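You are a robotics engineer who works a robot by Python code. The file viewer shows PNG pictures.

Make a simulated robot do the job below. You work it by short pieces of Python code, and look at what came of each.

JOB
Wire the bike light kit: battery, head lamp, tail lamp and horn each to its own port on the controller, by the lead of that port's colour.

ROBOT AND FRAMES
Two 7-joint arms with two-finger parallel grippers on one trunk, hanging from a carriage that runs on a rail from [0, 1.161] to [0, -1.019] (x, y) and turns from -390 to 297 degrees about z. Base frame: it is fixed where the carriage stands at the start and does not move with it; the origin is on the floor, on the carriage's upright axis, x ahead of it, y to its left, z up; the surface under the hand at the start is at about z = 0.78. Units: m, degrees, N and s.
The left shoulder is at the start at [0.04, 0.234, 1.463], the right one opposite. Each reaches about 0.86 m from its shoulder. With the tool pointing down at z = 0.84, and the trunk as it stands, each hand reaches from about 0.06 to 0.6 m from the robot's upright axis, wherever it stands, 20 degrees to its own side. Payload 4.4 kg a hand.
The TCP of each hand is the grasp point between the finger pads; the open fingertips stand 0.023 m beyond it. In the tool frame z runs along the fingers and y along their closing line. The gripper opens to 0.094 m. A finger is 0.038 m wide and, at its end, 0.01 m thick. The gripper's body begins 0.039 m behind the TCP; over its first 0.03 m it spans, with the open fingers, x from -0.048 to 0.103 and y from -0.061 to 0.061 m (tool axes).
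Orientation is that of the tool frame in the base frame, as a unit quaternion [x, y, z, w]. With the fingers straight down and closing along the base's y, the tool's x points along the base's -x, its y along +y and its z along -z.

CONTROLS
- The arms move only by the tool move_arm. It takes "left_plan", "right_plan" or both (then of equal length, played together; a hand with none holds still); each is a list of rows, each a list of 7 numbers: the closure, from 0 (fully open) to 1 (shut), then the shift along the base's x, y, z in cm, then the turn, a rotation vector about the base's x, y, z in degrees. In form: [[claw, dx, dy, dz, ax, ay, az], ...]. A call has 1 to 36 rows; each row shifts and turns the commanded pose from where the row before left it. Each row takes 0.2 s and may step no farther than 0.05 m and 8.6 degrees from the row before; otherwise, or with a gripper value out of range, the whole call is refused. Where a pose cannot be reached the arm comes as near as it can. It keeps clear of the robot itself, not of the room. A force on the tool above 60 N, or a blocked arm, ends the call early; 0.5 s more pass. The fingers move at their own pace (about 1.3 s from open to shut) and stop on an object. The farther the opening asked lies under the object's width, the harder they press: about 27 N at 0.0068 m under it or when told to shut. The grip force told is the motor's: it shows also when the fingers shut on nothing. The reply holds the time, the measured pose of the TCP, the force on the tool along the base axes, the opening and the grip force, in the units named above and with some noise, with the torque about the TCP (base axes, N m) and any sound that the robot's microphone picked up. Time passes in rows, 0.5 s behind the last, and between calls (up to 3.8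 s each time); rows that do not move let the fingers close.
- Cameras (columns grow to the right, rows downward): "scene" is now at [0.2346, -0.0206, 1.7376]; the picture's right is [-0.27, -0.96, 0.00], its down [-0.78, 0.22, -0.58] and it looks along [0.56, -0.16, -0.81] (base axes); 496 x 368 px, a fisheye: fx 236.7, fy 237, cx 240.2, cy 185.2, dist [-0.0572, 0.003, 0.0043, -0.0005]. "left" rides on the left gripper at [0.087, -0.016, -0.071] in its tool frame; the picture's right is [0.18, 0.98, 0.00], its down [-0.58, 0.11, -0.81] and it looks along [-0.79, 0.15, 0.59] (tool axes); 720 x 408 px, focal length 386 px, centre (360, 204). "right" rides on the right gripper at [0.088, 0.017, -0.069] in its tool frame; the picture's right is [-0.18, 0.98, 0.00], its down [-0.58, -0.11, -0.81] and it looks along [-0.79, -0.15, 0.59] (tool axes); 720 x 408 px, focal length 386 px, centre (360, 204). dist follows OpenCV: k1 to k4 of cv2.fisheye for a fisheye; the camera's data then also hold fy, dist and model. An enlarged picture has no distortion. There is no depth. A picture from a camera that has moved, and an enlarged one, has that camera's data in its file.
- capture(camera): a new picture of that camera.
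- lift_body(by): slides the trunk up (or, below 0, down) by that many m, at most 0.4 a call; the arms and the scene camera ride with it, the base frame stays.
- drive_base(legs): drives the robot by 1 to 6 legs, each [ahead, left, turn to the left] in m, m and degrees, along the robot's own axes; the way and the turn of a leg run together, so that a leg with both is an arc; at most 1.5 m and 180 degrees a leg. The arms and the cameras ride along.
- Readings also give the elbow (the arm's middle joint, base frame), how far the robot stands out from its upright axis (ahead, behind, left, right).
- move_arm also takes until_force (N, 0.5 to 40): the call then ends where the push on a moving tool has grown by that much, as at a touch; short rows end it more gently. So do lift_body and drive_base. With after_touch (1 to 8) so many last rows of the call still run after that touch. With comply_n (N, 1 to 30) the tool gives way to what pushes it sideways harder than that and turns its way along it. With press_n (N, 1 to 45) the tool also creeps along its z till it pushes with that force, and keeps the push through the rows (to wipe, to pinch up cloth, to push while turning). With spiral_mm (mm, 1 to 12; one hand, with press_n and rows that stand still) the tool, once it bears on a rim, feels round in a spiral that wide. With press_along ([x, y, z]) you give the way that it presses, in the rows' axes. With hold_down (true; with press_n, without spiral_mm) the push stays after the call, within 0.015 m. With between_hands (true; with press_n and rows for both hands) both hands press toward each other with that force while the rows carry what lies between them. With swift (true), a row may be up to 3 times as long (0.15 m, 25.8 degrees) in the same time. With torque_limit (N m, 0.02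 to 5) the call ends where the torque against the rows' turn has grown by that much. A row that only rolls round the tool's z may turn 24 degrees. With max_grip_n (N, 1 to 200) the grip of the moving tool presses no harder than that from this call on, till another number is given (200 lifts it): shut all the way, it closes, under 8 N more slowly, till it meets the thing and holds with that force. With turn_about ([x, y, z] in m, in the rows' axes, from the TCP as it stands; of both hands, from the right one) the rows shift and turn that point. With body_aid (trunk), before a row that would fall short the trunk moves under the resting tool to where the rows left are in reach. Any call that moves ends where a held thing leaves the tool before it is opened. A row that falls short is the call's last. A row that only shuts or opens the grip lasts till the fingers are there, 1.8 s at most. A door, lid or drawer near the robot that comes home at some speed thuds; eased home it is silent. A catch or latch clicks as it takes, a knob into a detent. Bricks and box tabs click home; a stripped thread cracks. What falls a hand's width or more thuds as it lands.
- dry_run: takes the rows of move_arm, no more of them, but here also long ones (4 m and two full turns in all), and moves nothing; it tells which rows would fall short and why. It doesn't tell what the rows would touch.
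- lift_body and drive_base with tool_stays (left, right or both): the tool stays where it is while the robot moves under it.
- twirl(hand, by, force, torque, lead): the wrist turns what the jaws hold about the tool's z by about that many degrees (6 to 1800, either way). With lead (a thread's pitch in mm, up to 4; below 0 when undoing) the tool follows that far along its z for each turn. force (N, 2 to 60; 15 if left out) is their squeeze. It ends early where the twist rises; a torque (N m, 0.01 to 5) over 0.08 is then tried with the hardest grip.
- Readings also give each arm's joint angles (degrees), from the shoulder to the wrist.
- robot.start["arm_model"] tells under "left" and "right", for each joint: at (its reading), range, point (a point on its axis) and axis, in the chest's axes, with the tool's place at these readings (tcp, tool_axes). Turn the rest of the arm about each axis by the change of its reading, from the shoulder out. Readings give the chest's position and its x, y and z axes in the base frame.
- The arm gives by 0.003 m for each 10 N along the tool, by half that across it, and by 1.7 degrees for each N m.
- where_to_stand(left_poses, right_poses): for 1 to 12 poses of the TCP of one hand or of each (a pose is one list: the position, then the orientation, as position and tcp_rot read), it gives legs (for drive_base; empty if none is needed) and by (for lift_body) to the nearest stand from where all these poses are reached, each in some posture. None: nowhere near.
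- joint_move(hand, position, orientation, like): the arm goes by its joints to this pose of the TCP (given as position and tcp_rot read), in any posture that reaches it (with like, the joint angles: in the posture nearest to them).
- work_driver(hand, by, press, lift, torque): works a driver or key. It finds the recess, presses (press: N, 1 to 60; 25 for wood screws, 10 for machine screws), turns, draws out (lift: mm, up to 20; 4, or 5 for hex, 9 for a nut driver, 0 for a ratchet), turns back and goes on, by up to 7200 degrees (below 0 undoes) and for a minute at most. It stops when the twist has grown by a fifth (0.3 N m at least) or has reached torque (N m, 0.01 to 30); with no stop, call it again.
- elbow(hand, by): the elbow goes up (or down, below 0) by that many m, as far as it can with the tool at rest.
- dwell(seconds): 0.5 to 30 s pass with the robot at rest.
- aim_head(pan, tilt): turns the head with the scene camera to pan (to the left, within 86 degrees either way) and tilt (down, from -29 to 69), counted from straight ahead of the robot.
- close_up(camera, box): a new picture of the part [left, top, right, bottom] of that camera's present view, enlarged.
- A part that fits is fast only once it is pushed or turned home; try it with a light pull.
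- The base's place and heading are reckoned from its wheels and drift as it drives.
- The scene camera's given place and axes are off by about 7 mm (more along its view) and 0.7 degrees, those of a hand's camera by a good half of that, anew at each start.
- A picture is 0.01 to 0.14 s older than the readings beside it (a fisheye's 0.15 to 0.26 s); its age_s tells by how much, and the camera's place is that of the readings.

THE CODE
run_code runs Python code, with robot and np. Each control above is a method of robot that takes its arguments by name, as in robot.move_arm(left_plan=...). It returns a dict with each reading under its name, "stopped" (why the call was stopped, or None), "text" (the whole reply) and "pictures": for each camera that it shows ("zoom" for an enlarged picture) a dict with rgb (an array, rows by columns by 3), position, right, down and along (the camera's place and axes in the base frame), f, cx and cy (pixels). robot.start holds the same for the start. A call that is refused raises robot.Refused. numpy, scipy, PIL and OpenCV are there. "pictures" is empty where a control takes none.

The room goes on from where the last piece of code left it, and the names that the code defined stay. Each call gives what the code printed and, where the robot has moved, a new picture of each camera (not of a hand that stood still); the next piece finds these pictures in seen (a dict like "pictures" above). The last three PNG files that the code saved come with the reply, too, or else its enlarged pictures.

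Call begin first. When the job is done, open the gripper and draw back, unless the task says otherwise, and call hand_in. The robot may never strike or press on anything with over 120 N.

Request:
begin()

```text
The code runs in /workdir/runs/start0.
time_s: 0.0
left_position: [0.4435, -0.0612, 1.096]
left_tcp_rot: [0.0, 1.0, -0.001, 0.0]
left_ft_force: [-0.3, -0.6, 0.2]
left_torque: [0.0, 0.02, 0.01]
left_width: 0.0942
left_grasp_force: 0.0
left_joint angles: [32.1, -3.7, -49.1, 89.7, 23.4, -112.6, 54.9]
left_elbow: [0.2565, 0.1878, 1.1582]
right_position: [0.3505, -0.5348, 1.1019]
right_tcp_rot: [-0.001, 1.0, 0.0, 0.0]
right_ft_force: [-0.2, -0.5, 0.2]
right_torque: [0.03, 0.03, 0.0]
right_width: 0.0938
right_grasp_force: 0.2
right_joint angles: [-15.6, 67.2, 2.6, 105.3, 64.9, -83.1, 13.0]
right_elbow: [0.0318, -0.5812, 1.3144]
trunk travel left (down, up): [-0.6, 0.17]
robot x, y, heading: [-0.0015, 0.0001, -0.0]
stands out: [0.498, 0.094, 0.3, 0.654]
chest position: [0.0011, -0.0001, 1.4627]
chest axes: [[1.0, 0.0, 0.0], [0.0, 1.0, 0.0], [0.0, 0.0, 1.0]]
head pan, tilt: [-15.5, 54.5]
at 0 s; pictures: scene, right, left
```

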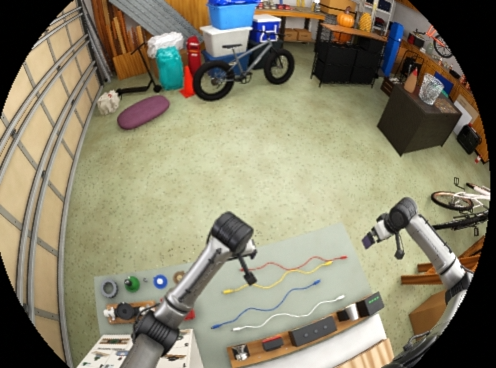

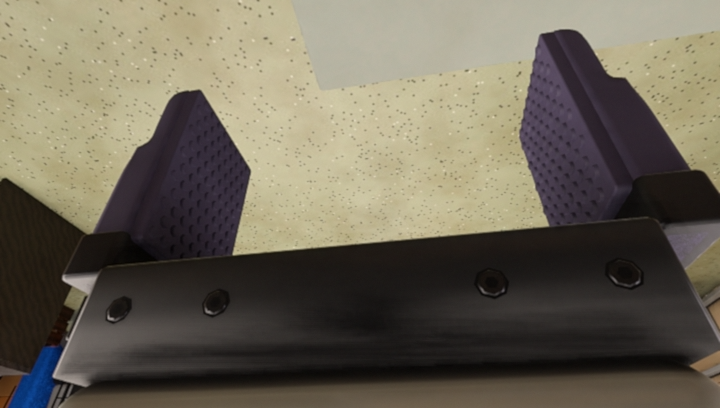

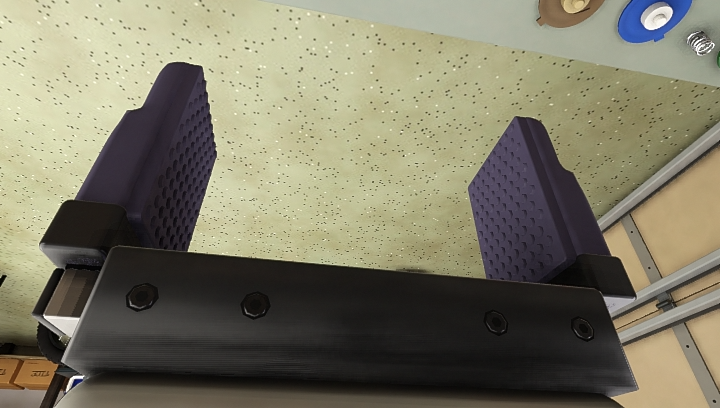

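```python
print(robot.start.keys())
s=robot.start['pictures']['scene']
print({k:v for k,v in s.items() if k!='rgb'})
r=robot.close_up(camera='scene',box=[200,230,400,368])
print(r['text'])
print(robot.start['arm_model'])
```

```text
dict_keys(['stopped', 'text', 'time_s', 'left_position', 'left_tcp_rot', 'left_ft_force', 'left_torque', 'left_width', 'left_grasp_force', 'left_joint angles', 'left_elbow', 'right_position', 'right_tcp_rot', 'right_ft_force', 'right_torque', 'right_width', 'right_grasp_force', 'right_joint angles', 'right_elbow', 'trunk travel left (down, up)', 'robot x, y, heading', 'stands out', 'chest position', 'chest axes', 'head pan, tilt', 'pictures', 'arm_model'])
{'position': array([ 0.2346, -0.0206,  1.7376]), 'right': array([-0.2671, -0.9637,  0.    ]), 'down': array([-0.7843,  0.2174, -0.581 ]), 'along': array([ 0.5599, -0.1552, -0.8139]), 'f': 236.7, 'cx': 240.2, 'cy': 185.2, 'fy': 237.0, 'dist': array([-0.0572,  0.003 ,  0.0043, -0.0005]), 'model': 'fisheye', 'age_s': 0.216}
1.41 times; it has an f, cx and cy of its own
{'left': {'at': [32.13, -3.66, -49.14, 89.73, 23.42, -112.64, 54.9], 'range': [[-66.0, 170.0], [-23.0, 147.0], [-147.0, 147.0], [2.0, 144.0], [-164.0, 164.0], [-115.0, 115.0], [-172.0, 172.0]], 'point': [[0.04, 0.1614, 0.0], [0.04, 0.2344, 0.0], [0.0996, 0.2272, -0.0949], [0.2553, 0.1868, -0.3043], [0.3271, 0.1063, -0.2907], [0.4446, -0.0608, -0.2055], [0.4446, -0.0608, -0.2605]], 'axis': [[0.0, -1.0, 0.0], [0.8468, 0.0, 0.5319], [-0.5308, 0.0639, 0.8451], [-0.6627, -0.6529, -0.3668], [-0.5308, 0.755, -0.3849], [-0.8181, -0.5751, 0.0], [0.0001, -0.0001, 1.0]], 'slides': [False, False, False, False, False, False, False], 'tcp': [0.4446, -0.0608, -0.3675], 'tool_axes': [[-1.0, -0.0001, 0.0001], [-0.0001, 1.0, 0.0001], [-0.0001, 0.0001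, -1.0]]}, 'right': {'at': [-15.58, 67.19, 2.64, 105.25, 64.87, -83.06, 13.05], 'range': [[-66.0, 170.0], [-23.0, 147.0], [-147.0, 147.0], [2.0, 144.0], [-164.0, 164.0], [-115.0, 115.0], [-172.0, 172.0]], 'point': [[0.04, -0.1614, 0.0], [0.04, -0.2343, 0.0], [0.0283, -0.3379, -0.0419], [0.0314, -0.5801, -0.147], [0.137, -0.5846, -0.1727], [0.351, -0.5347, -0.1996], [0.351, -0.5348, -0.2546]], 'axis': [[0.0, -1.0, 0.0], [-0.9632, 0.0, 0.2687], [-0.1042, -0.9218, -0.3735], [0.2031, -0.3873, 0.8993], [0.9667, 0.2253, -0.1213], [0.2271, -0.9739, 0.0015], [-0.0001, -0.0015, -1.0]], 'slides': [False, False, False, False, False, False, False], 'tcp': [0.3509, -0.535, -0.3616], 'tool_axes': [[-1.0, -0.0014, 0.0001], [-0.0014, 1.0, -0.0015], [-0.0001, -0.0015, -1.0]]}}
at 0 s; pictures: 002_zoom.png
```

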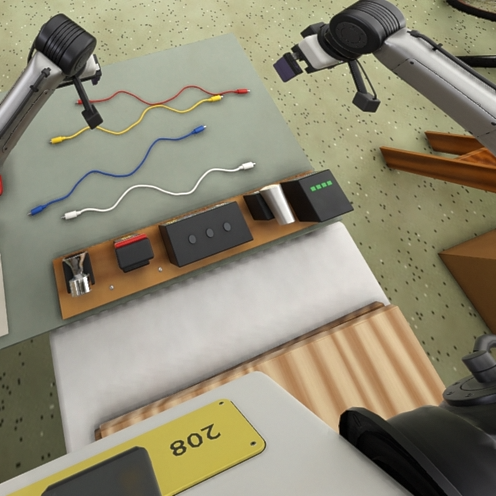

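```python
import cv2, numpy as np
from PIL import Image
from scipy.spatial.transform import Rotation as R
np.set_printoptions(precision=4,suppress=True)
def ray(p,u,v):
    if p.get('model')=='fisheye':
        K=np.array([[p['f'],0,p['cx']],[0,p['fy'],p['cy']],[0,0,1.]])
        q=cv2.fisheye.undistortPoints(np.array([[[u,v]]],float),K,np.array(p['dist'],float))[0,0]
    else:
        q=[(u-p['cx'])/p['f'],(v-p['cy'])/p['f']]
    d=q[0]*np.array(p['right'])+q[1]*np.array(p['down'])+np.array(p['along'])
    return np.array(p['position']),d/np.linalg.norm(d)
def onz(p,u,v,z):
    o,d=ray(p,u,v); return o+d*(z-o[2])/d[2]
def proj(p,X):
    d=np.array(X)-np.array(p['position'])
    c=np.array([d@p['right'],d@p['down'],d@p['along']])
    if p.get('model')=='fisheye':
        K=np.array([[p['f'],0,p['cx']],[0,p['fy'],p['cy']],[0,0,1.]])
        return cv2.fisheye.distortPoints(np.array([[c[:2]/c[2]]]),K,np.array(p['dist'],float))[0,0]
    return np.array([p['cx']+p['f']*c[0]/c[2],p['cy']+p['f']*c[1]/c[2]])
def tri(obs):
    A=np.zeros((3,3));b=np.zeros(3)
    for p,u,v in obs:
        o,d=ray(p,u,v);M=np.eye(3)-np.outer(d,d);A+=M;b+=M@o
    X=np.linalg.solve(A,b)
    return X,[np.round(proj(p,X)-[u,v],1) for p,u,v in obs]
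z=r['pictures']['zoom']
for n,uv in dict(horn=(77,275),tail=(133,250),ctrl=(207,237),head=(272,203),bat=(320,195),redR=(243,91),yelL=(57,140),yelR=(215,98),blueL=(37,210),blueR=(199,130),whL=(70,215),whR=(248,166),corner=(232,33)).items():
    print(n,onz(z,*uv,0.78))
r=robot.aim_head(pan=-15,tilt=69)
print(r['text'])
```

```text
horn [0.1326 0.007  0.78  ]
tail [ 0.1395 -0.124   0.78  ]
ctrl [ 0.1162 -0.2935  0.78  ]
head [ 0.1325 -0.473   0.78  ]
bat [ 0.1156 -0.5934  0.78  ]
redR [ 0.3831 -0.5497  0.78  ]
yelL [ 0.4009 -0.0134  0.78  ]
yelR [ 0.3869 -0.4638  0.78  ]
blueL [0.268  0.0669 0.78  ]
blueR [ 0.3239 -0.3817  0.78  ]
whL [ 0.2381 -0.0053  0.78  ]
whR [ 0.2155 -0.4606  0.78  ]
corner [ 0.5516 -0.6145  0.78  ]
time_s: 1.2
left_position: [0.4435, -0.0612, 1.0959]
left_tcp_rot: [0.0, 1.0, -0.001, 0.0]
left_ft_force: [0.7, 0.0, 0.3]
left_torque: [0.03, -0.02, 0.01]
left_width: 0.0942
left_grasp_force: 0.1
left_joint angles: [32.1, -3.7, -49.1, 89.7, 23.4, -112.6, 54.9]
left_elbow: [0.2565, 0.1878, 1.1582]
right_position: [0.3505, -0.5348, 1.1019]
right_tcp_rot: [-0.001, 1.0, 0.0, 0.0]
right_ft_force: [0.1, -0.4, 0.1]
right_torque: [-0.04, 0.0, 0.02]
right_width: 0.0938
right_grasp_force: 0.1
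right_joint angles: [-15.6, 67.2, 2.6, 105.2, 64.9, -83.1, 13.0]
right_elbow: [0.0318, -0.5812, 1.3144]
trunk travel left (down, up): [-0.6, 0.17]
robot x, y, heading: [-0.0015, 0.0001, -0.0]
stands out: [0.498, 0.094, 0.3, 0.654]
chest position: [0.0011, -0.0001, 1.4627]
chest axes: [[1.0, 0.0, 0.0], [0.0, 1.0, 0.0], [0.0, 0.0, 1.0]]
head pan, tilt: [-14.9, 68.7]
at 1 s; pictures: scene
```

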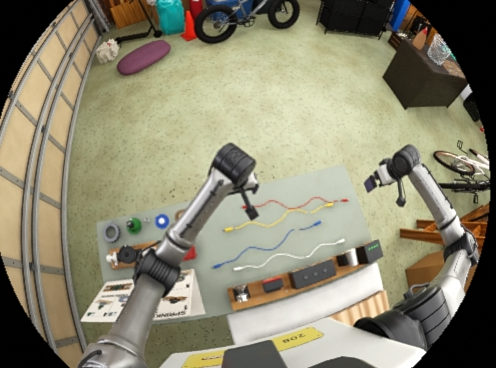

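```python
def save(p,name,scale=1):
    im=Image.fromarray(p['rgb'] if isinstance(p,dict) else p)
    if scale!=1: im=im.resize((int(im.width*scale),int(im.height*scale)),Image.LANCZOS)
    im.save(name)
z1=robot.close_up(camera='scene',box=[220,245,310,325])['pictures']['zoom']
z2=robot.close_up(camera='scene',box=[300,220,390,300])['pictures']['zoom']
z3=robot.close_up(camera='scene',box=[70,190,230,340])['pictures']['zoom']
```

```text
at 1 s; pictures: 005_zoom.png, 006_zoom.png, 007_zoom.png
```

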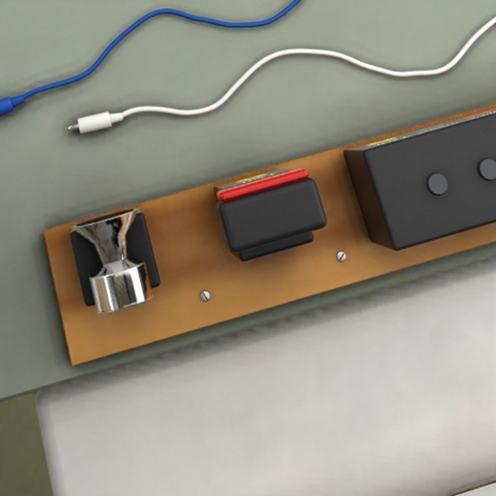

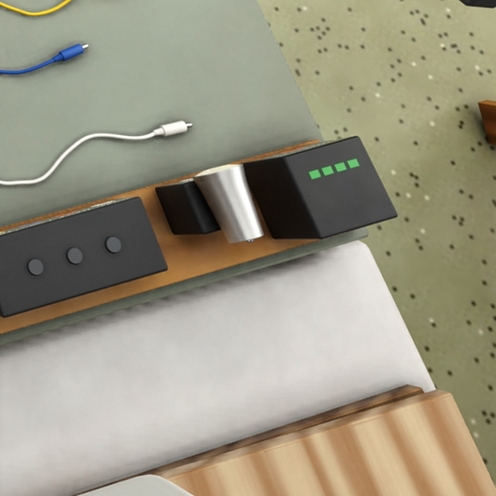

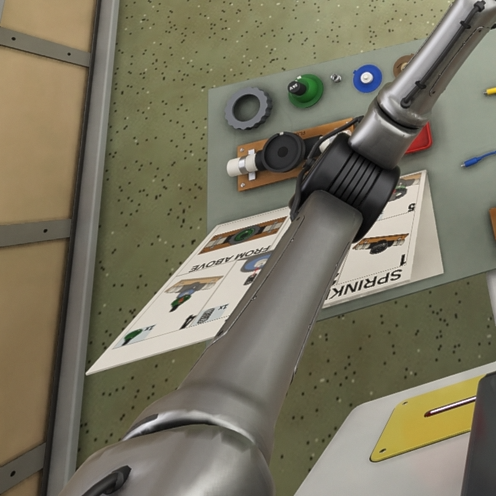

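```python
state=dict(r)
claw={'left':0.0,'right':0.0}
R0=R.from_quat([0,1,0,0])
def rot(psi,tilt=0,roll=0):
    # psi: heading of tool -x (deg); tilt>0: fingers lean forward (towards heading)
    return R.from_euler('z',psi,degrees=True)*R.from_euler('x',roll,degrees=True)*R.from_euler('y',-tilt,degrees=True)*R0
def pose(h):
    return np.array(state[h+'_position']),R.from_quat(state[h+'_tcp_rot'])
def heading(Rr):
    v=Rr.apply([0,1,0]); return np.degrees(np.arctan2(-v[0],v[1]))
def upd(r):
    global state
    for k,v in r.items():
        if k!='pictures': state[k]=v
    return r
def brief(r,h=None):
    for hh in ([h] if h else ['left','right']):
        p,Rr=pose(hh)
        print(hh,p,'psi %.1f'%heading(Rr),'z',Rr.apply([0,0,1]),'F',state[hh+'_ft_force'],'T',state[hh+'_torque'],'w',state[hh+'_width'],'g',state[hh+'_grasp_force'],'J',state[hh+'_joint angles'])
    if r.get('stopped'): print('STOPPED',r['stopped'])
    for l in r['text'].split('\n'):
        if not any(l.startswith(k) for k in ['left_','right_','time_s','trunk travel','robot x','stands out','chest','head pan','at ']): print('  >',l)
def rows_to(h,pos,Rt=None,via=None,c=None,step=0.04,astep=8,n=None):
    p0,Ra=pose(h)
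    c=claw[h] if c is None else c
    d=np.array(pos)-p0
    if Rt is None: Rt=Ra
    if via is None:
        rv=(Rt*Ra.inv()).as_rotvec(degrees=True); ang=np.linalg.norm(rv)
        N=n or max(1,int(np.ceil(np.linalg.norm(d)/step)),int(np.ceil(ang/astep)))
        return [[c,*(d/N*100),*(rv/N)] for i in range(N)]
    # via: explicit yaw amount (deg, signed) about base z
    Rz=R.from_euler('z',via,degrees=True)
    rest=(Ra.inv()*Rz.inv()*Rt).as_rotvec()
    N=n or max(1,int(np.ceil(np.linalg.norm(d)/step)),int(np.ceil((abs(via)+np.degrees(np.linalg.norm(rest)))/astep)))
    out=[];prev=Ra
    for i in range(1,N+1):
        cur=R.from_euler('z',via*i/N,degrees=True)*Ra*R.from_rotvec(rest*i/N)
        out.append([c,*(d/N*100),*(cur*prev.inv()).as_rotvec(degrees=True)]);prev=cur
    return out
def fl(rows): return [[float(x) for x in r_] for r_ in rows]
def mv(h,rows,quiet=False,**kw):
    rows=fl(rows)
    while rows:
        part,rows=rows[:36],rows[36:]
        r=upd(robot.move_arm(**{h+'_plan':part},**kw)); claw[h]=part[-1][0]
        if r['stopped']: break
    if not quiet: brief(r,h)
    return r
def dry(h,rows):
    r=robot.dry_run(**{h+'_plan':fl(rows)}); print(r['text']); return r
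dry('left',rows_to('left',[0.36,-0.12,1.0],rot(-180),via=-180))
dry('right',rows_to('right',[0.36,-0.45,1.0],rot(180),via=180))
```

```text
every row is in reach
every row is in reach
at 1 s; pictures: scene
```

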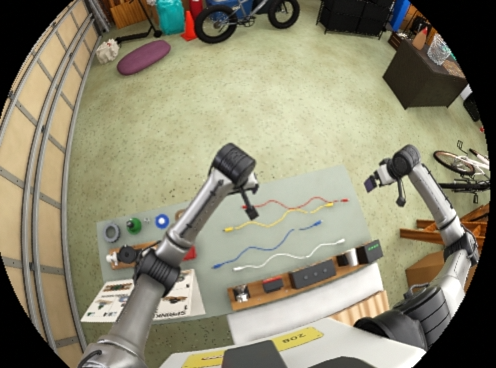

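```python
mv('right',rows_to('right',[0.33,-0.45,1.0],rot(180),via=180))
mv('left',rows_to('left',[0.33,-0.12,1.0],rot(-180),via=-180))
```

```text
right [ 0.3299 -0.4493  1.0002] psi -179.9 z [ 0.  0. -1.] F [-0.1, 0.4, -0.1] T [-0.01, 0.03, 0.01] w 0.0938 g 0.0 J [0.9, 68.7, -35.9, 106.5, 56.9, -66.0, -149.3]
  > right joints allow a turn about the tool's z of: [360.0, -20.0]
left [ 0.3321 -0.1202  0.9981] psi 179.5 z [ 0.006 -0.    -1.   ] F [0.3, -0.1, -0.1] T [-0.01, -0.02, 0.0] w 0.0942 g 0.0 J [49.5, -0.5, -96.7, 87.3, 49.2, -83.6, -87.7]
  > left joints allow a turn about the tool's z of: [100.0, -180.0]
at 11 s; pictures: scene, right, left
```

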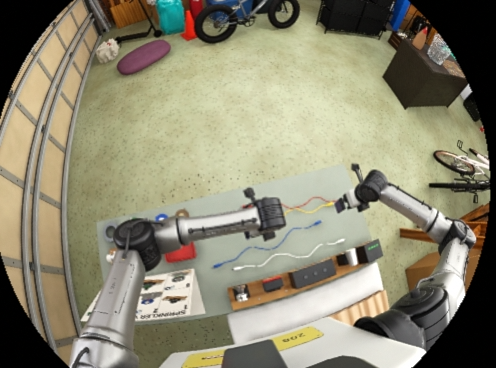

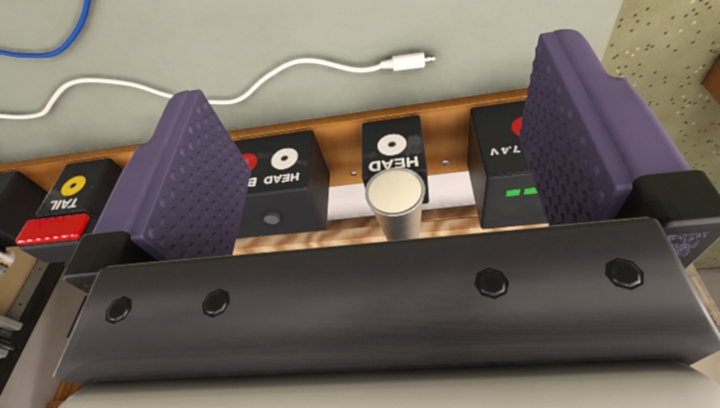

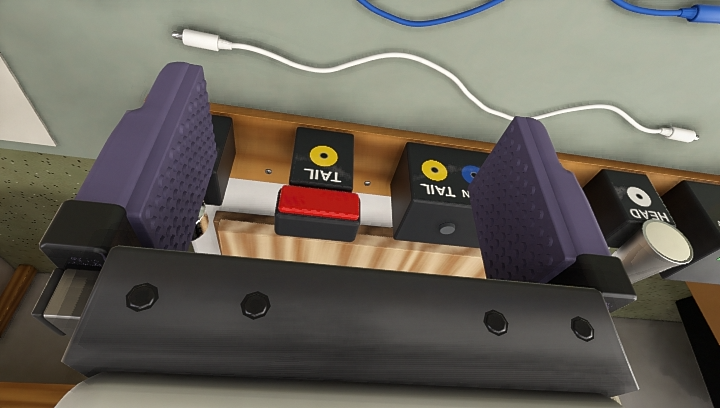

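```python
P={}
P['r1']=seen['right'];P['l1']=seen['left'];P['s1']=seen['scene']
P['r1a']=robot.close_up(camera='right',box=[230,100,450,230])['pictures']['zoom']
P['r1b']=robot.close_up(camera='right',box=[360,30,460,90])['pictures']['zoom']
P['l1a']=robot.close_up(camera='left',box=[270,110,490,240])['pictures']['zoom']
```

```text
at 11 s; pictures: 014_zoom.png, 015_zoom.png, 016_zoom.png
```

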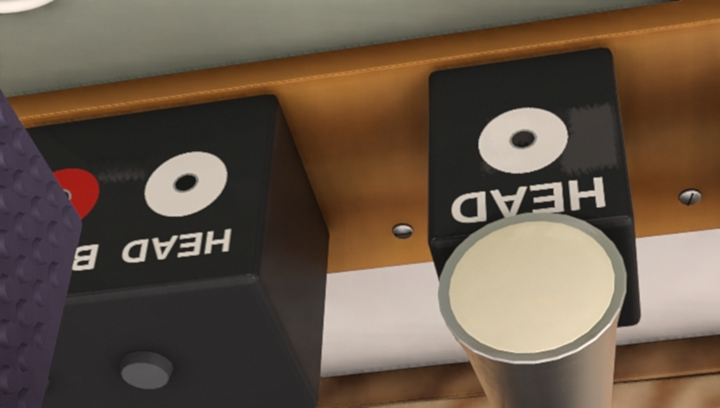

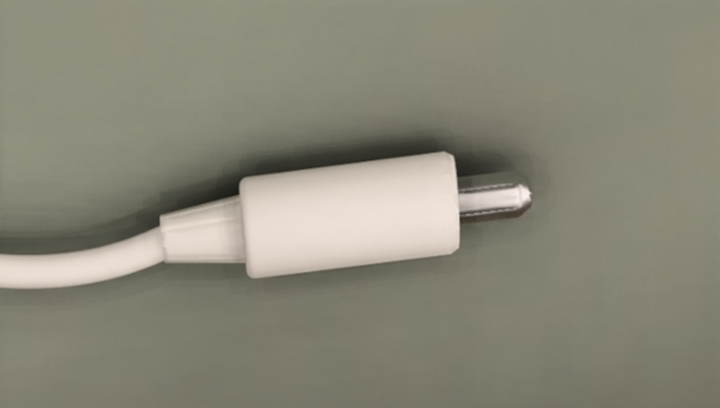

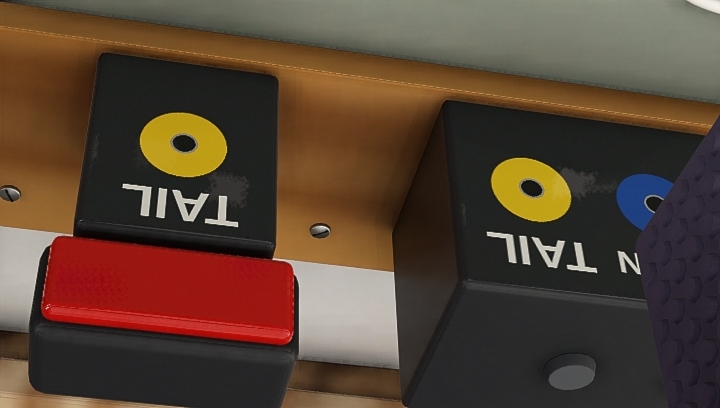

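```python
print('tail',tri([(P['l1a'],183.5,143),(P['r1'],73,186)]))
print('head',tri([(P['r1a'],522,138.5),(P['l1'],639,196)]))
print('white tip R',tri([(P['r1b'],530,199),(P['l1'],700,138)]))
for k in ['r1','l1','r1a','l1a']: print({a:b for a,b in P[k].items() if a!='rgb'})
```

```text
tail (array([ 0.1664, -0.1188,  0.8247]), [array([  2.1, -14.7]), array([0.8, 4.1])])
head (array([ 0.1616, -0.4465,  0.821 ]), [array([ 1.7, 16.6]), array([ 1.2, -4.6])])
white tip R (array([ 0.2145, -0.4917,  0.7812]), [array([ 2.8, 42.5]), array([ 2.3, -5. ])])
{'position': array([ 0.4178, -0.4648,  1.0701]), 'right': array([-0.184 , -0.9829, -0.0008]), 'down': array([-0.5814,  0.1082,  0.8064]), 'along': array([-0.7925,  0.1487, -0.5914]), 'f': 385.9, 'cx': 360.0, 'cy': 204.0, 'age_s': 0.02}
{'position': array([ 0.4182, -0.1067,  1.0701]), 'right': array([ 0.1761, -0.9844, -0.0017]), 'down': array([-0.5872, -0.1064,  0.8024]), 'along': array([-0.79  , -0.1404, -0.5968]), 'f': 385.9, 'cx': 360.0, 'cy': 204.0, 'age_s': 0.022}
{'position': array([ 0.4178, -0.4648,  1.0701]), 'right': array([-0.184 , -0.9829, -0.0008]), 'down': array([-0.5814,  0.1082,  0.8064]), 'along': array([-0.7925,  0.1487, -0.5914]), 'f': 1211.2, 'cx': 422.8, 'cy': 326.4, 'age_s': 0.02}
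{'position': array([ 0.4182, -0.1067,  1.0701]), 'right': array([ 0.1761, -0.9844, -0.0017]), 'down': array([-0.5872, -0.1064,  0.8024]), 'along': array([-0.79  , -0.1404, -0.5968]), 'f': 1211.2, 'cx': 297.2, 'cy': 295.0, 'age_s': 0.022}
at 11 s; pictures: none, as the robot has not moved
```

```python
rows=rows_to('right',[0.33,-0.33,1.03],rot(90,tilt=35),via=-90)
d=dry('right',rows)
if 'every row' in d['text']:
    mv('right',rows)
    P['fing']=robot.capture(camera='right')['pictures']['right']
```

```text
every row is in reach
right [ 0.3296 -0.3304  1.0305] psi 89.8 z [ 0.0045  0.571  -0.8209] F [1.0, -0.3, 0.0] T [-0.01, -0.03, -0.02] w 0.0938 g 0.0 J [-9.3, 55.9, -16.6, 109.6, 82.5, -66.7, -74.3]
  > right joints allow a turn about the tool's z of: [250.0, -90.0]
at 15 s; pictures: scene, right
```

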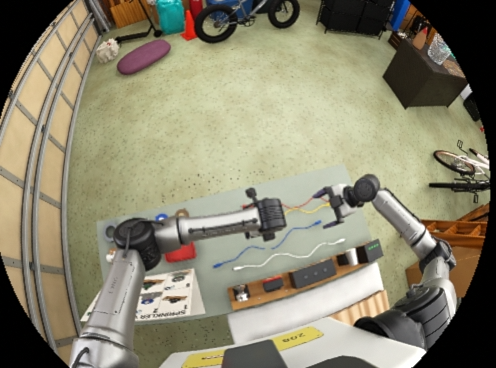

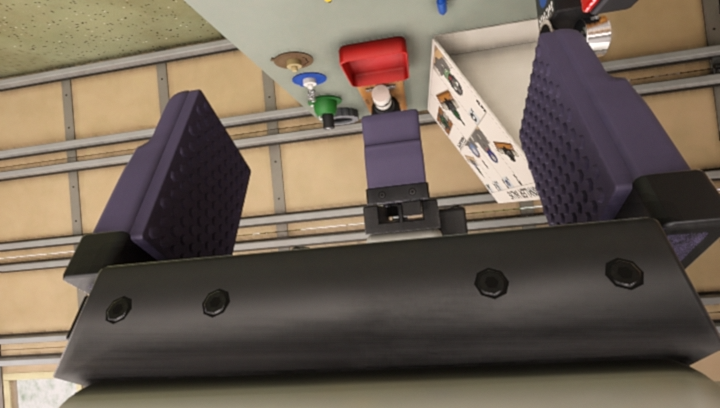

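```python
rows=rows_to('right',[0.33,-0.33,1.05],rot(90,tilt=52))
mv('right',rows)
P['fing2']=robot.close_up(camera='right',box=[220,0,560,250])['pictures']['zoom']
im=P['fing2']['rgb'].copy()
pl,Rl=pose('left')
for x in [-0.048,-0.019,0,0.019,0.048,0.103]:
    for zz in [0.023,0,-0.039,-0.069,-0.1]:
        u,v=proj(P['fing2'],pl+Rl.apply([x,-0.055,zz])); cv2.circle(im,(int(u),int(v)),2,(255,255,0),-1)
save(im[::-1,::-1],'a.png',1.5)
```

```text
right [ 0.3302 -0.3297  1.0492] psi 90.3 z [-0.0025  0.79   -0.6131] F [0.0, 0.5, 0.6] T [-0.02, -0.01, -0.05] w 0.0938 g 0.0 J [-11.8, 53.5, -10.6, 104.0, 102.2, -69.2, -88.4]
  > right joints allow a turn about the tool's z of: [270.0, -80.0]
at 16 s; pictures: scene, right, a.png
```

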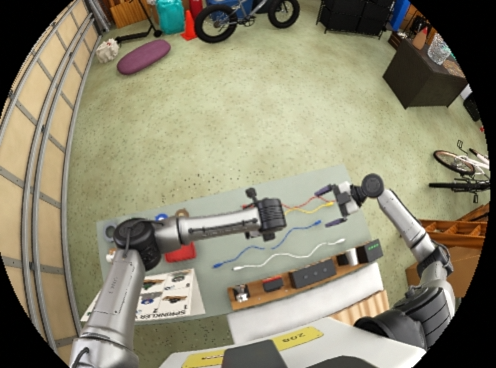

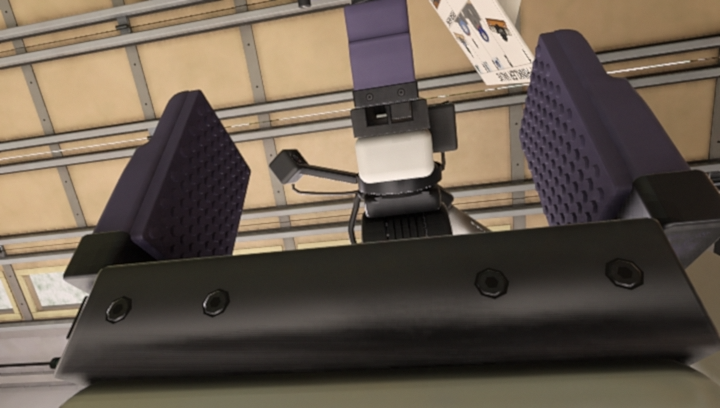

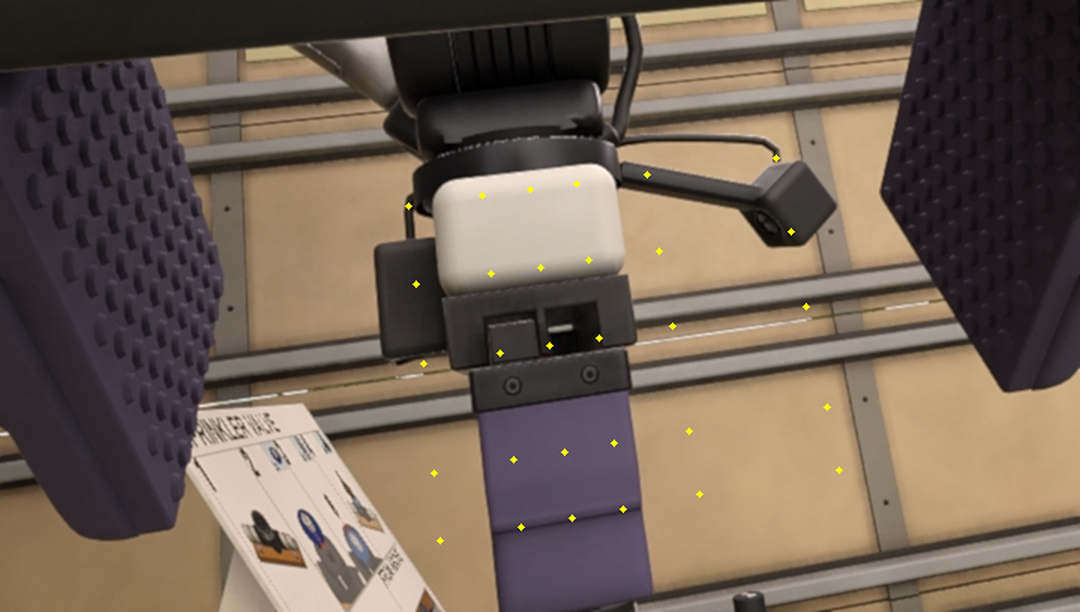

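```python
mv('right',rows_to('right',[0.33,-0.25,1.08],rot(90),c=0)[:0] or rows_to('right',[0.33,-0.36,1.08],rot(90)))
mv('left',rows_to('left',[0.33,0.25,1.12],rot(-90),via=90)[:0] or rows_to('left',[0.35,-0.05,1.12],rot(-90),via=90))
r=upd(robot.drive_base(legs=[[0,-0.28,0]])); brief(r); print(state['robot x, y, heading'])
mv('left',rows_to('left',[0.35,0.08,1.08],rot(-90)))
r=upd(robot.aim_head(pan=0,tilt=69))
P['s2']=robot.close_up(camera='scene',box=[150,190,350,340])['pictures']['zoom']
```

```text
right [ 0.3298 -0.3602  1.0816] psi 90.0 z [ 0.0014 -0.0014 -1.    ] F [0.6, -0.3, -1.4] T [0.03, 0.01, 0.01] w 0.0938 g 0.0 J [1.2, 61.9, -26.2, 124.3, 53.1, -87.6, -47.9]
  > right joints allow a turn about the tool's z of: [250.0, -130.0]
left [ 0.3487 -0.0506  1.1207] psi -89.8 z [ 0.0057 -0.0085 -0.9999] F [-0.7, 0.3, 0.4] T [-0.01, 0.0, -0.01] w 0.0942 g 0.0 J [49.8, 10.4, -79.9, 109.5, 52.2, -102.9, 0.9]
  > left joints allow a turn about the tool's z of: [190.0, -180.0]
left [ 0.3495 -0.3281  1.119 ] psi -90.2 z [ 0.0071 -0.0043 -1.    ] F [-0.1, -0.5, -0.4] T [0.02, 0.0, 0.02] w 0.0942 g 0.0 J [49.8, 10.4, -79.9, 109.4, 52.2, -102.9, 0.6]
right [ 0.3297 -0.6365  1.0818] psi 89.9 z [ 0.0028 -0.     -1.    ] F [-0.9, 0.7, 0.4] T [0.04, 0.02, 0.0] w 0.0938 g 0.0 J [1.2, 61.9, -26.2, 124.2, 53.2, -87.5, -48.1]
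[0.0007, -0.2764, -0.3]
left [0.3494 0.0786 1.0828] psi -90.2 z [-0.0028 -0.0085 -1.    ] F [0.4, 0.2, -0.3] T [0.02, 0.01, 0.02] w 0.0942 g 0.0 J [44.2, 72.3, -77.8, 121.2, 61.5, -70.4, -38.0]
  > left joints allow a turn about the tool's z of: [140.0, -210.0]
at 27 s; pictures: scene, right, left, 029_zoom.png
```

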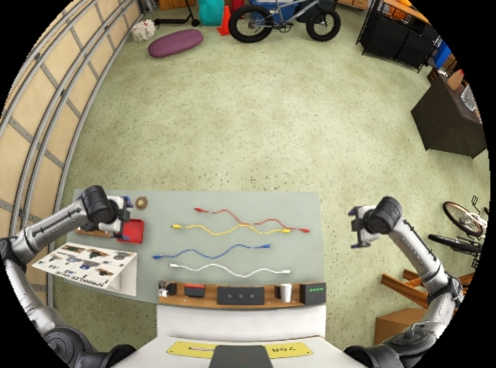

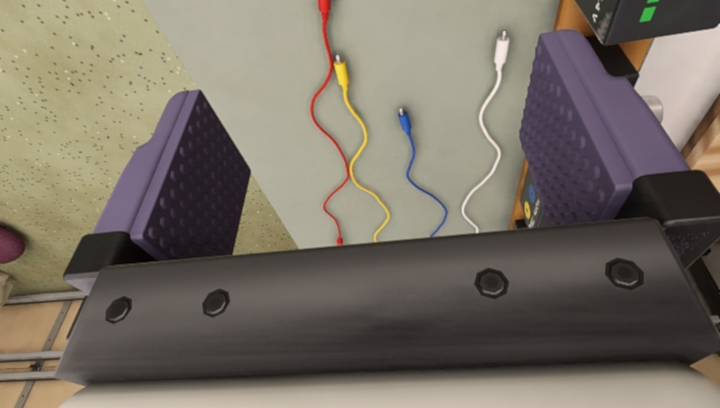

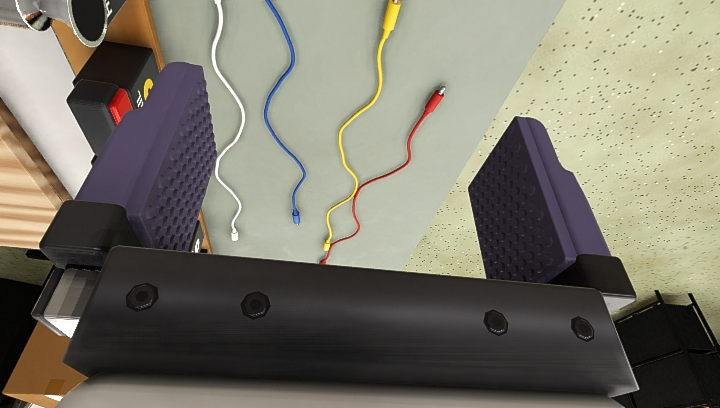

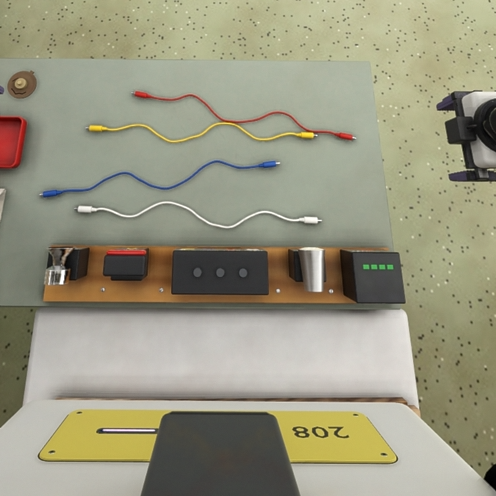

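```python
P['s3']=robot.close_up(camera='scene',box=[235,210,315,255])['pictures']['zoom']
def go(h,pos,Rt=None,via=None,c=None,check=True,quiet=False,step=0.04,astep=8,**kw):
    rows=rows_to(h,pos,Rt,via,c,step=step,astep=astep)
    if check:
        d=robot.dry_run(**{h+'_plan':fl(rows[:36])})
        if 'every row is in reach' not in d['text']:
            print('DRY:',d['text']); raise RuntimeError('not in reach')
    return mv(h,rows,quiet=quiet,**kw)
go('left',[0.30,-0.07,0.98],rot(-180,tilt=15),via=-90)
```

```text
left [ 0.2986 -0.0688  0.9811] psi -179.8 z [-0.2519 -0.0005 -0.9677] F [0.0, -0.2, 0.4] T [0.01, 0.01, -0.01] w 0.0942 g 0.2 J [45.3, 47.6, -93.4, 112.3, 60.7, -74.8, -110.3]
  > left joints allow a turn about the tool's z of: [70.0, -320.0]
at 30 s; pictures: scene, left, 031_zoom.png
```

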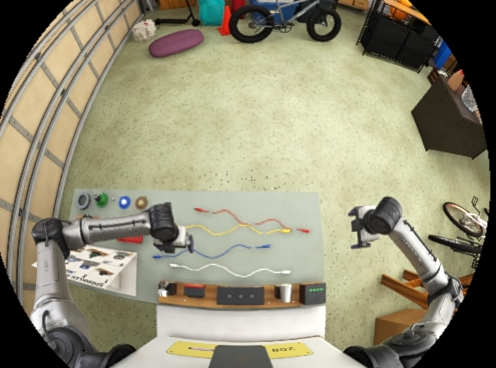

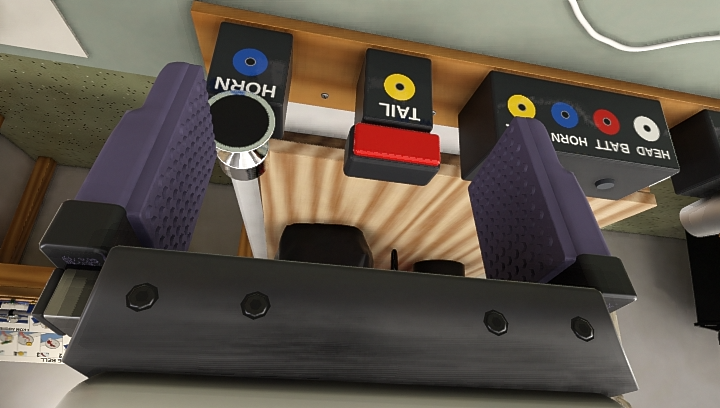

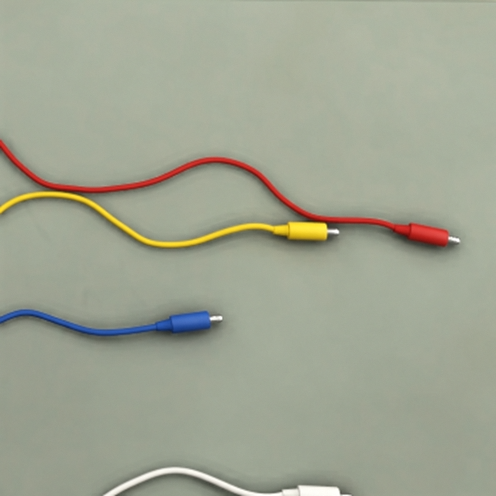

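```python
from scipy import ndimage as ndi
def cmask(rgb,col):
    hsv=cv2.cvtColor(rgb,cv2.COLOR_RGB2HSV).astype(int);H,S,V=hsv[...,0],hsv[...,1],hsv[...,2]
    if col=='yellow': return (H>17)&(H<35)&(S>130)&(V>100)
    if col=='blue': return (H>100)&(H<120)&(S>120)&(V>55)
    if col=='red': return ((H<7)|(H>172))&(S>140)&(V>75)
    if col=='white': return (S<50)&(V>140)
ports={'horn':([0.165,0.0,0.823],'blue'),'tail':([0.165,-0.119,0.823],'yellow'),'cY':([0.165,-0.222,0.823],'yellow'),'cB':([0.165,-0.26,0.823],'blue'),'cR':([0.165,-0.30,0.823],'red'),'cW':([0.165,-0.34,0.823],'white'),'head':([0.165,-0.447,0.823],'white'),'bat':([0.165,-0.56,0.823],'red')}
def zoom(cam,u,v,w=120):
    h=w*408/720
    l=min(max(u-w/2,0),720-w);t=min(max(v-h/2,0),408-h)
    return robot.close_up(camera=cam,box=[int(l),int(t),int(l)+w,int(t)+int(round(h))])['pictures']['zoom']
def findring(p,col,uv,maxd):
    m=cmask(p['rgb'],col); m=ndi.binary_opening(m,iterations=2)
    lab,n=ndi.label(m);best=None
    for i,sl in enumerate(ndi.find_objects(lab),1):
        mi=lab==i
        if mi.sum()<1500: continue
        f=ndi.binary_fill_holes(mi); hole=f&~mi
        l2,n2=ndi.label(hole)
        if n2==0: continue
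        sz=ndi.sum(hole,l2,range(1,n2+1)); k=np.argmax(sz)+1
        if not 0.02<sz.max()/f.sum()<0.25: continue
        cs,_=cv2.findContours(f.astype(np.uint8),cv2.RETR_EXTERNAL,cv2.CHAIN_APPROX_NONE)
        e=cv2.fitEllipse(cs[0]); em=np.zeros(f.shape,np.uint8); cv2.ellipse(em,e,1,-1)
        iou=(f&(em>0)).sum()/(f|(em>0)).sum()
        hy,hx=ndi.center_of_mass(l2==k)
        d=np.hypot(hx-uv[0],hy-uv[1])
        if d<maxd and (best is None or d<best['d']): best=dict(hole=(hx+.5,hy+.5),ell=(e[0][0]+.5,e[0][1]+.5),axes=e[1],iou=iou,d=d,frac=sz.max()/f.sum())
    return best
def meta(p): return {k:v for k,v in p.items() if k!='rgb'}
OBS=[]
def observe(h,names=None,store=True,verbose=True):
    full=robot.capture(camera=h); upd(full); p=full['pictures'][h]
    out={}
    for n,(X,col) in ports.items():
        if names and n not in names: continue
        if (np.array(X)-p['position'])@p['along']<0.03: continue
        u,v=proj(p,X)
        if not(10<u<710 and 8<v<270): continue
        z=zoom(h,u,v,w=144)
        b=findring(z,col,proj(z,X),150)
        if b and b['iou']>0.95:
            o=dict(h=h,n=n,cam=meta(z),uv=b['hole'],ell=b['ell'],axes=b['axes'],pose=pose(h),t=state['time_s'])
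            out[n]=o
            if store: OBS.append(o)
            if verbose: print(n,np.round(b['hole'],1),np.round(np.array(b['ell'])-b['hole'],1),np.round(b['axes']),'iou %.3f frac %.3f'%(b['iou'],b['frac']))
    return p,out
p,o=observe('left'); P['l2']=p
print(robot.capture(camera='left')['text'])
save(p,'a.png')
```

```text
horn [397.2 242.8] [-1.2  1.7] [136. 175.] iou 0.997 frac 0.097
tail [364.5 238. ] [-1.7  2. ] [124. 158.] iou 0.994 frac 0.095
cB [385.8 247.3] [-1.9  1.6] [107. 152.] iou 0.996 frac 0.097
cR [384.8 247. ] [-2.4  2. ] [101. 150.] iou 0.996 frac 0.097
cW [380.9 246.4] [-2.5  1.3] [ 96. 149.] iou 0.995 frac 0.080
taken
at 30 s; pictures: a.png
```

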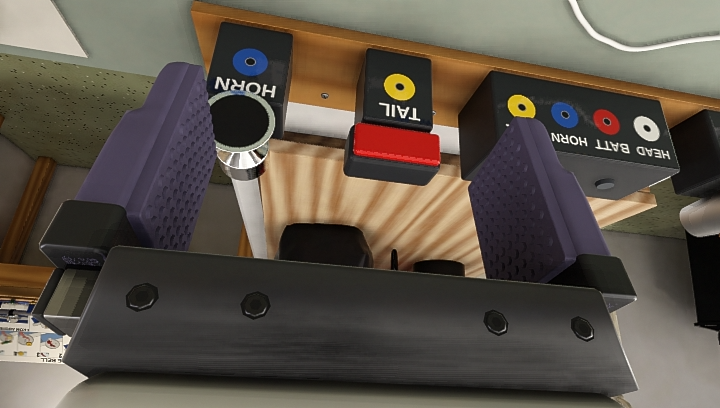

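```python
# nominal extrinsics from the readings
def extr(h,p):
    pt,Rt=pose(h)
    Rc=np.array([p['right'],p['down'],p['along']]).T
    return Rt.inv().apply(p['position']-pt), Rt.inv().as_matrix()@Rc
EX={}
EX['left']=extr('left',P['l2']); pr=robot.capture(camera='right')['pictures']['right']; EX['right']=extr('right',pr)
print(EX)
def lookpose(h,X,Rt,dist,uv=None):
    uv=uv or ((340,110) if h=='left' else (380,110))
    t,Rc=EX[h]
    d=np.array([(uv[0]-360)/385.9,(uv[1]-204)/385.9,1]);d/=np.linalg.norm(d)
    return np.array(X)-Rt.apply(t+Rc@d*dist)
def wrap(a): return (a+180)%360-180
def goy(h,pos,psi,tilt=0,roll=0,**kw):
    return go(h,pos,rot(psi,tilt,roll),via=wrap(psi-heading(pose(h)[1])),**kw)
V=[([0.165,-0.06,0.823],-180,35,0.24),([0.165,-0.06,0.823],-140,20,0.24),([0.165,-0.17,0.823],-215,20,0.26),([0.165,-0.28,0.823],-180,0,0.25),([0.165,-0.28,0.823],-180,35,0.22),([0.165,-0.28,0.823],-135,25,0.24),([0.165,-0.30,0.823],-220,25,0.24)]
FULL=[]
for X,psi,tl,d in V:
    pos=lookpose('left',X,rot(psi,tl),d); print(psi,tl,pos)
```

```text
{'left': (array([ 0.0883, -0.0159, -0.0713]), array([[ 0.1867, -0.5807, -0.7924],
       [ 0.9823,  0.1093,  0.1514],
       [-0.0012, -0.8068,  0.5908]])), 'right': (array([ 0.0864,  0.0183, -0.0702]), array([[-0.1852, -0.5803, -0.793 ],
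       [ 0.9827, -0.1103, -0.1487],
       [-0.0012, -0.8069,  0.5906]]))}
-180 35 [ 0.2829 -0.0587  0.8772]
-140 20 [0.2407 0.0052 0.9059]
-215 20 [ 0.2625 -0.235   0.9158]
-180 0 [ 0.2369 -0.278   0.9427]
-180 35 [ 0.2637 -0.2802  0.872 ]
-135 25 [ 0.2396 -0.2036  0.8968]
-220 25 [ 0.2476 -0.3676  0.8968]
at 30 s; pictures: none, as the robot has not moved
```

```python
for X,psi,tl,d in V:
    pos=lookpose('left',X,rot(psi,tl),d+0.025)
    try: r=goy('left',pos,psi,tl)
    except RuntimeError: continue
    if r['stopped']: break
    p,o=observe('left',verbose=False); FULL.append(('left',p)); print(list(o))
ims=[cv2.resize(p['rgb'],(540,306))[::-1,::-1] for h,p in FULL]
while len(ims)%2: ims.append(ims[0]*0)
save(np.vstack([np.hstack(ims[i:i+2]) for i in range(0,len(ims),2)]),'a.png')
```

```text
left [ 0.3079 -0.0565  0.8828] psi -179.8 z [-0.5791  0.0007 -0.8153] F [0.3, 0.3, 0.9] T [-0.01, 0.04, 0.02] w 0.0942 g 0.0 J [41.8, 35.6, -94.9, 80.3, 81.7, -76.1, -133.5]
  > left joints allow a turn about the tool's z of: [30.0, -310.0]
['horn', 'tail', 'cB', 'cR', 'cW']
left [0.2556 0.0197 0.9195] psi -140.0 z [-0.2625 -0.2171 -0.9402] F [0.2, 1.5, 0.7] T [0.0, -0.01, -0.02] w 0.0942 g 0.1 J [32.1, 59.5, -88.2, 104.6, 67.5, -53.3, -94.1]
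  > left joints allow a turn about the tool's z of: [80.0, -340.0]
['horn', 'tail', 'cY']
left [ 0.2821 -0.2455  0.9274] psi 144.5 z [-0.2802  0.1971 -0.9395] F [0.1, 1.0, -0.4] T [-0.01, 0.03, 0.0] w 0.0942 g 0.1 J [46.9, 14.9, -103.6, 91.7, 61.3, -83.3, -129.1]
  > left joints allow a turn about the tool's z of: [50.0, -360.0]
['tail', 'cY', 'cB', 'cR', 'cW']
left [ 0.2536 -0.2763  0.9629] psi -179.5 z [ 0.    -0.008 -1.   ] F [1.0, 1.0, 0.4] T [0.03, -0.03, -0.01] w 0.0942 g 0.2 J [39.4, 18.5, -98.4, 108.1, 36.5, -84.5, -83.4]
  > left joints allow a turn about the tool's z of: [130.0, -250.0]
['tail', 'cY', 'cB', 'cR', 'cW', 'bat']
left [ 0.2862 -0.2773  0.8788] psi 179.5 z [-0.5759  0.003  -0.8175] F [-0.6, -0.8, 0.0] T [-0.01, -0.03, 0.01] w 0.0942 g 0.0 J [37.3, 9.3, -90.8, 68.8, 75.0, -80.6, -119.5]
  > left joints allow a turn about the tool's z of: [50.0, -320.0]
['tail', 'cY', 'cB', 'cR', 'cW', 'head']
left [ 0.2537 -0.1891  0.9061] psi -134.8 z [-0.2977 -0.2954 -0.9078] F [-0.3, -0.7, 0.0] T [0.05, -0.01, 0.01] w 0.0942 g 0.0 J [27.7, 34.5, -83.2, 100.9, 57.8, -62.9, -71.7]
  > left joints allow a turn about the tool's z of: [130.0, -300.0]
['cY', 'cB', 'cR', 'cW', 'head']
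left [ 0.266  -0.3781  0.908 ] psi 140.0 z [-0.3258  0.2745 -0.9047] F [0.4, -0.8, 0.1] T [-0.04, 0.03, 0.0] w 0.0942 g 0.1 J [43.0, -8.5, -103.7, 65.0, 65.7, -86.9, -136.3]
  > left joints allow a turn about the tool's z of: [40.0, -230.0]
['cY', 'cB', 'cR', 'cW', 'head']
at 43 s; pictures: scene, left, a.png
```

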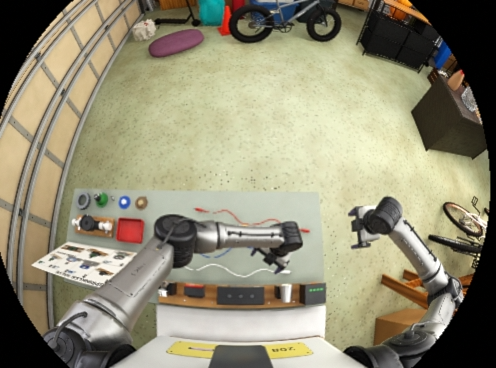

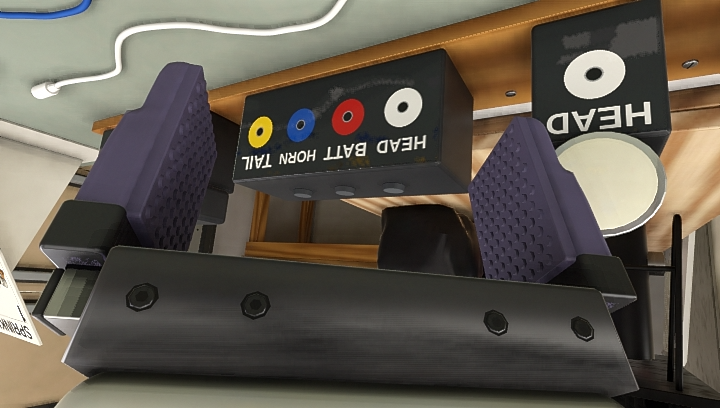

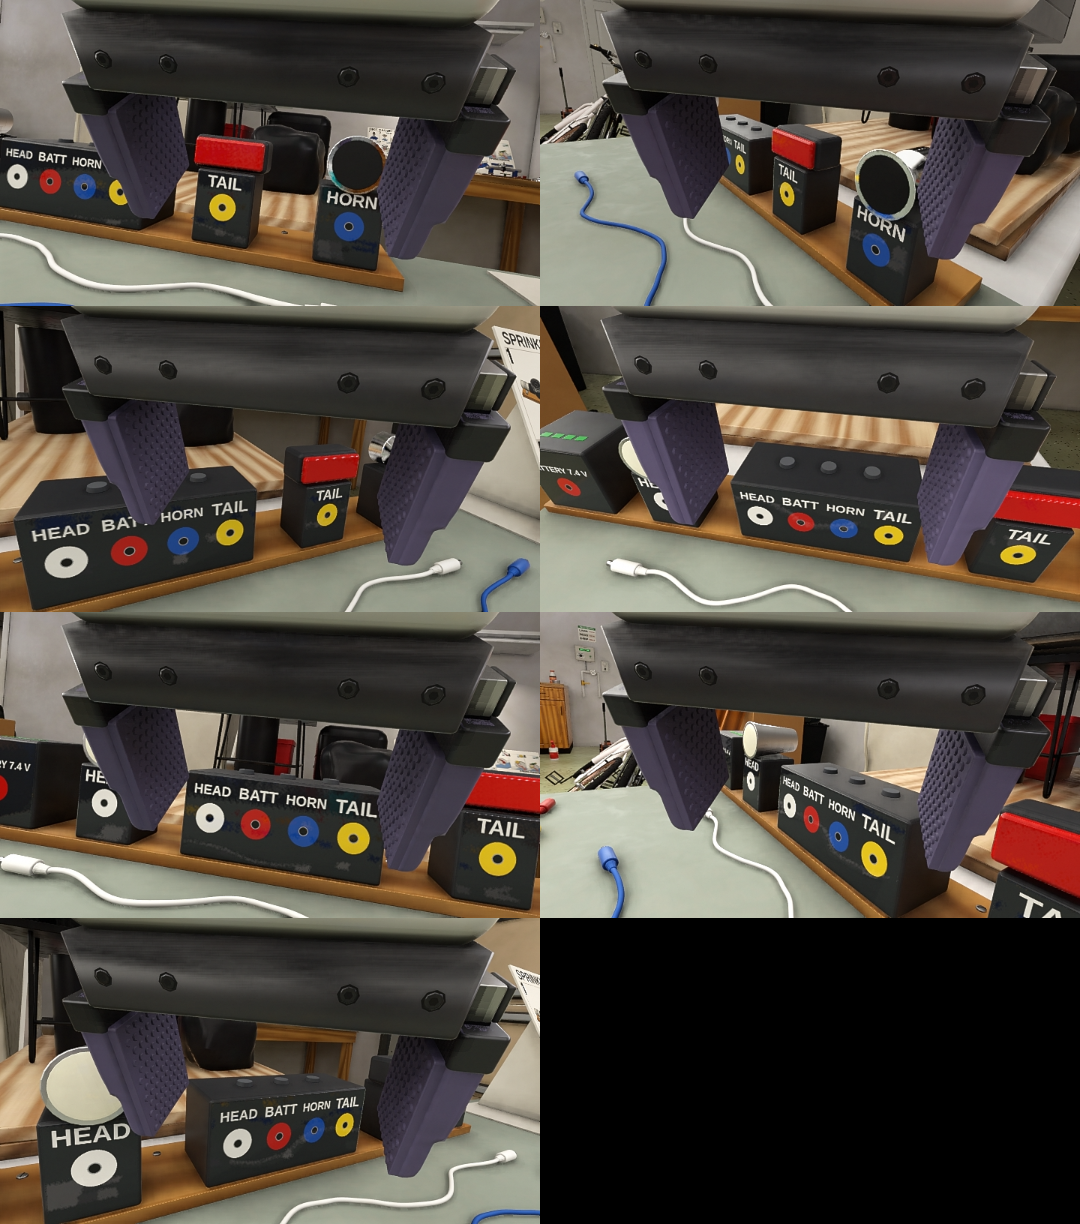

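```python
goy('left',[0.33,-0.25,1.02],-180,0,quiet=True)
goy('left',[0.35,0.02,1.06],-120,0,quiet=True)
goy('right',[0.33,-0.55,1.02],170,0,quiet=True)
V=[([0.165,-0.50,0.823],180,35,0.24),([0.165,-0.50,0.823],140,20,0.24),([0.165,-0.50,0.823],180,0,0.25),([0.165,-0.39,0.823],215,20,0.26),([0.165,-0.28,0.823],180,0,0.25),([0.165,-0.28,0.823],180,35,0.22),([0.165,-0.28,0.823],135,25,0.24),([0.165,-0.26,0.823],220,25,0.24)]
n0=len(FULL)
for X,psi,tl,d in V:
    pos=lookpose('right',X,rot(psi,tl),d+0.025)
    try: r=goy('right',pos,psi,tl)
    except RuntimeError: continue
    if r['stopped']: break
    p,o=observe('right',verbose=False); FULL.append(('right',p)); print(list(o))
ims=[cv2.resize(p['rgb'],(540,306))[::-1,::-1] for h,p in FULL[n0:]]
while len(ims)%2: ims.append(ims[0]*0)
save(np.vstack([np.hstack(ims[i:i+2]) for i in range(0,len(ims),2)]),'a.png')
```

```text
right [ 0.307  -0.4991  0.8839] psi 179.6 z [-0.5791  0.0005 -0.8153] F [0.3, 1.6, -0.4] T [0.03, 0.0, -0.01] w 0.0938 g 0.0 J [22.4, 32.2, -61.7, 80.3, 61.8, -94.2, -139.3]
  > right joints allow a turn about the tool's z of: [330.0, -30.0]
['cY', 'cB', 'head', 'bat']
right [ 0.2618 -0.5813  0.9173] psi 139.9 z [-0.2589  0.2163 -0.9414] F [0.5, -0.3, 1.1] T [0.01, 0.02, -0.02] w 0.0938 g 0.0 J [2.0, 52.0, -45.1, 103.5, 59.2, -72.2, -106.0]
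  > right joints allow a turn about the tool's z of: [340.0, -70.0]
['cR', 'cW', 'head', 'bat']
right [ 0.2563 -0.4994  0.9619] psi -179.8 z [-0.004 -0.004 -1.   ] F [-0.2, 0.1, -0.5] T [-0.01, 0.0, 0.02] w 0.0938 g 0.0 J [9.0, 48.4, -60.5, 120.9, 30.4, -81.7, -117.5]
  > right joints allow a turn about the tool's z of: [240.0, -100.0]
['cY', 'cB', 'cR', 'head', 'bat']
right [ 0.279  -0.3108  0.9307] psi -144.8 z [-0.2831 -0.1954 -0.939 ] F [-0.4, -0.8, -0.2] T [0.02, -0.01, 0.01] w 0.0938 g 0.0 J [26.4, 15.1, -76.0, 92.6, 41.5, -101.5, -142.7]
  > right joints allow a turn about the tool's z of: [200.0, -40.0]
['cY', 'cB', 'cR', 'cW', 'head']
right [ 0.255  -0.2819  0.9615] psi 179.7 z [ 0.006  0.004 -1.   ] F [0.2, -0.3, -0.3] T [0.0, 0.02, 0.01] w 0.0938 g 0.0 J [15.2, 16.4, -70.4, 108.2, 19.6, -97.2, -107.2]
  > right joints allow a turn about the tool's z of: [140.0, -130.0]
['horn', 'cY', 'cB', 'cR', 'cW', 'head']
right [ 0.2911 -0.276   0.8793] psi -179.8 z [-0.5739 -0.0012 -0.8189] F [-0.1, 0.5, -0.1] T [-0.02, 0.01, -0.01] w 0.0938 g 0.1 J [21.3, 4.9, -61.1, 68.3, 49.2, -97.7, -128.6]
  > right joints allow a turn about the tool's z of: [170.0, -50.0]
['cY', 'cB', 'cR', 'cW', 'head']
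right [ 0.2575 -0.3747  0.9071] psi 134.9 z [-0.2973  0.297  -0.9074] F [0.4, -0.4, -0.1] T [0.0, 0.04, -0.02] w 0.0938 g 0.1 J [1.1, 23.1, -43.4, 100.6, 42.4, -86.1, -92.8]
  > right joints allow a turn about the tool's z of: [160.0, -100.0]
['tail', 'cY', 'cB', 'cR', 'cW']
right [ 0.2664 -0.1732  0.9065] psi -139.5 z [-0.322  -0.2826 -0.9036] F [-0.2, 0.0, -0.9] T [0.03, 0.01, 0.02] w 0.0938 g 0.0 J [28.3, -8.5, -80.6, 64.2, 40.7, -100.3, -146.6]
  > right joints allow a turn about the tool's z of: [40.0, -30.0]
['tail', 'cY', 'cB', 'cR', 'cW']
at 66 s; pictures: scene, right, left, a.png
```

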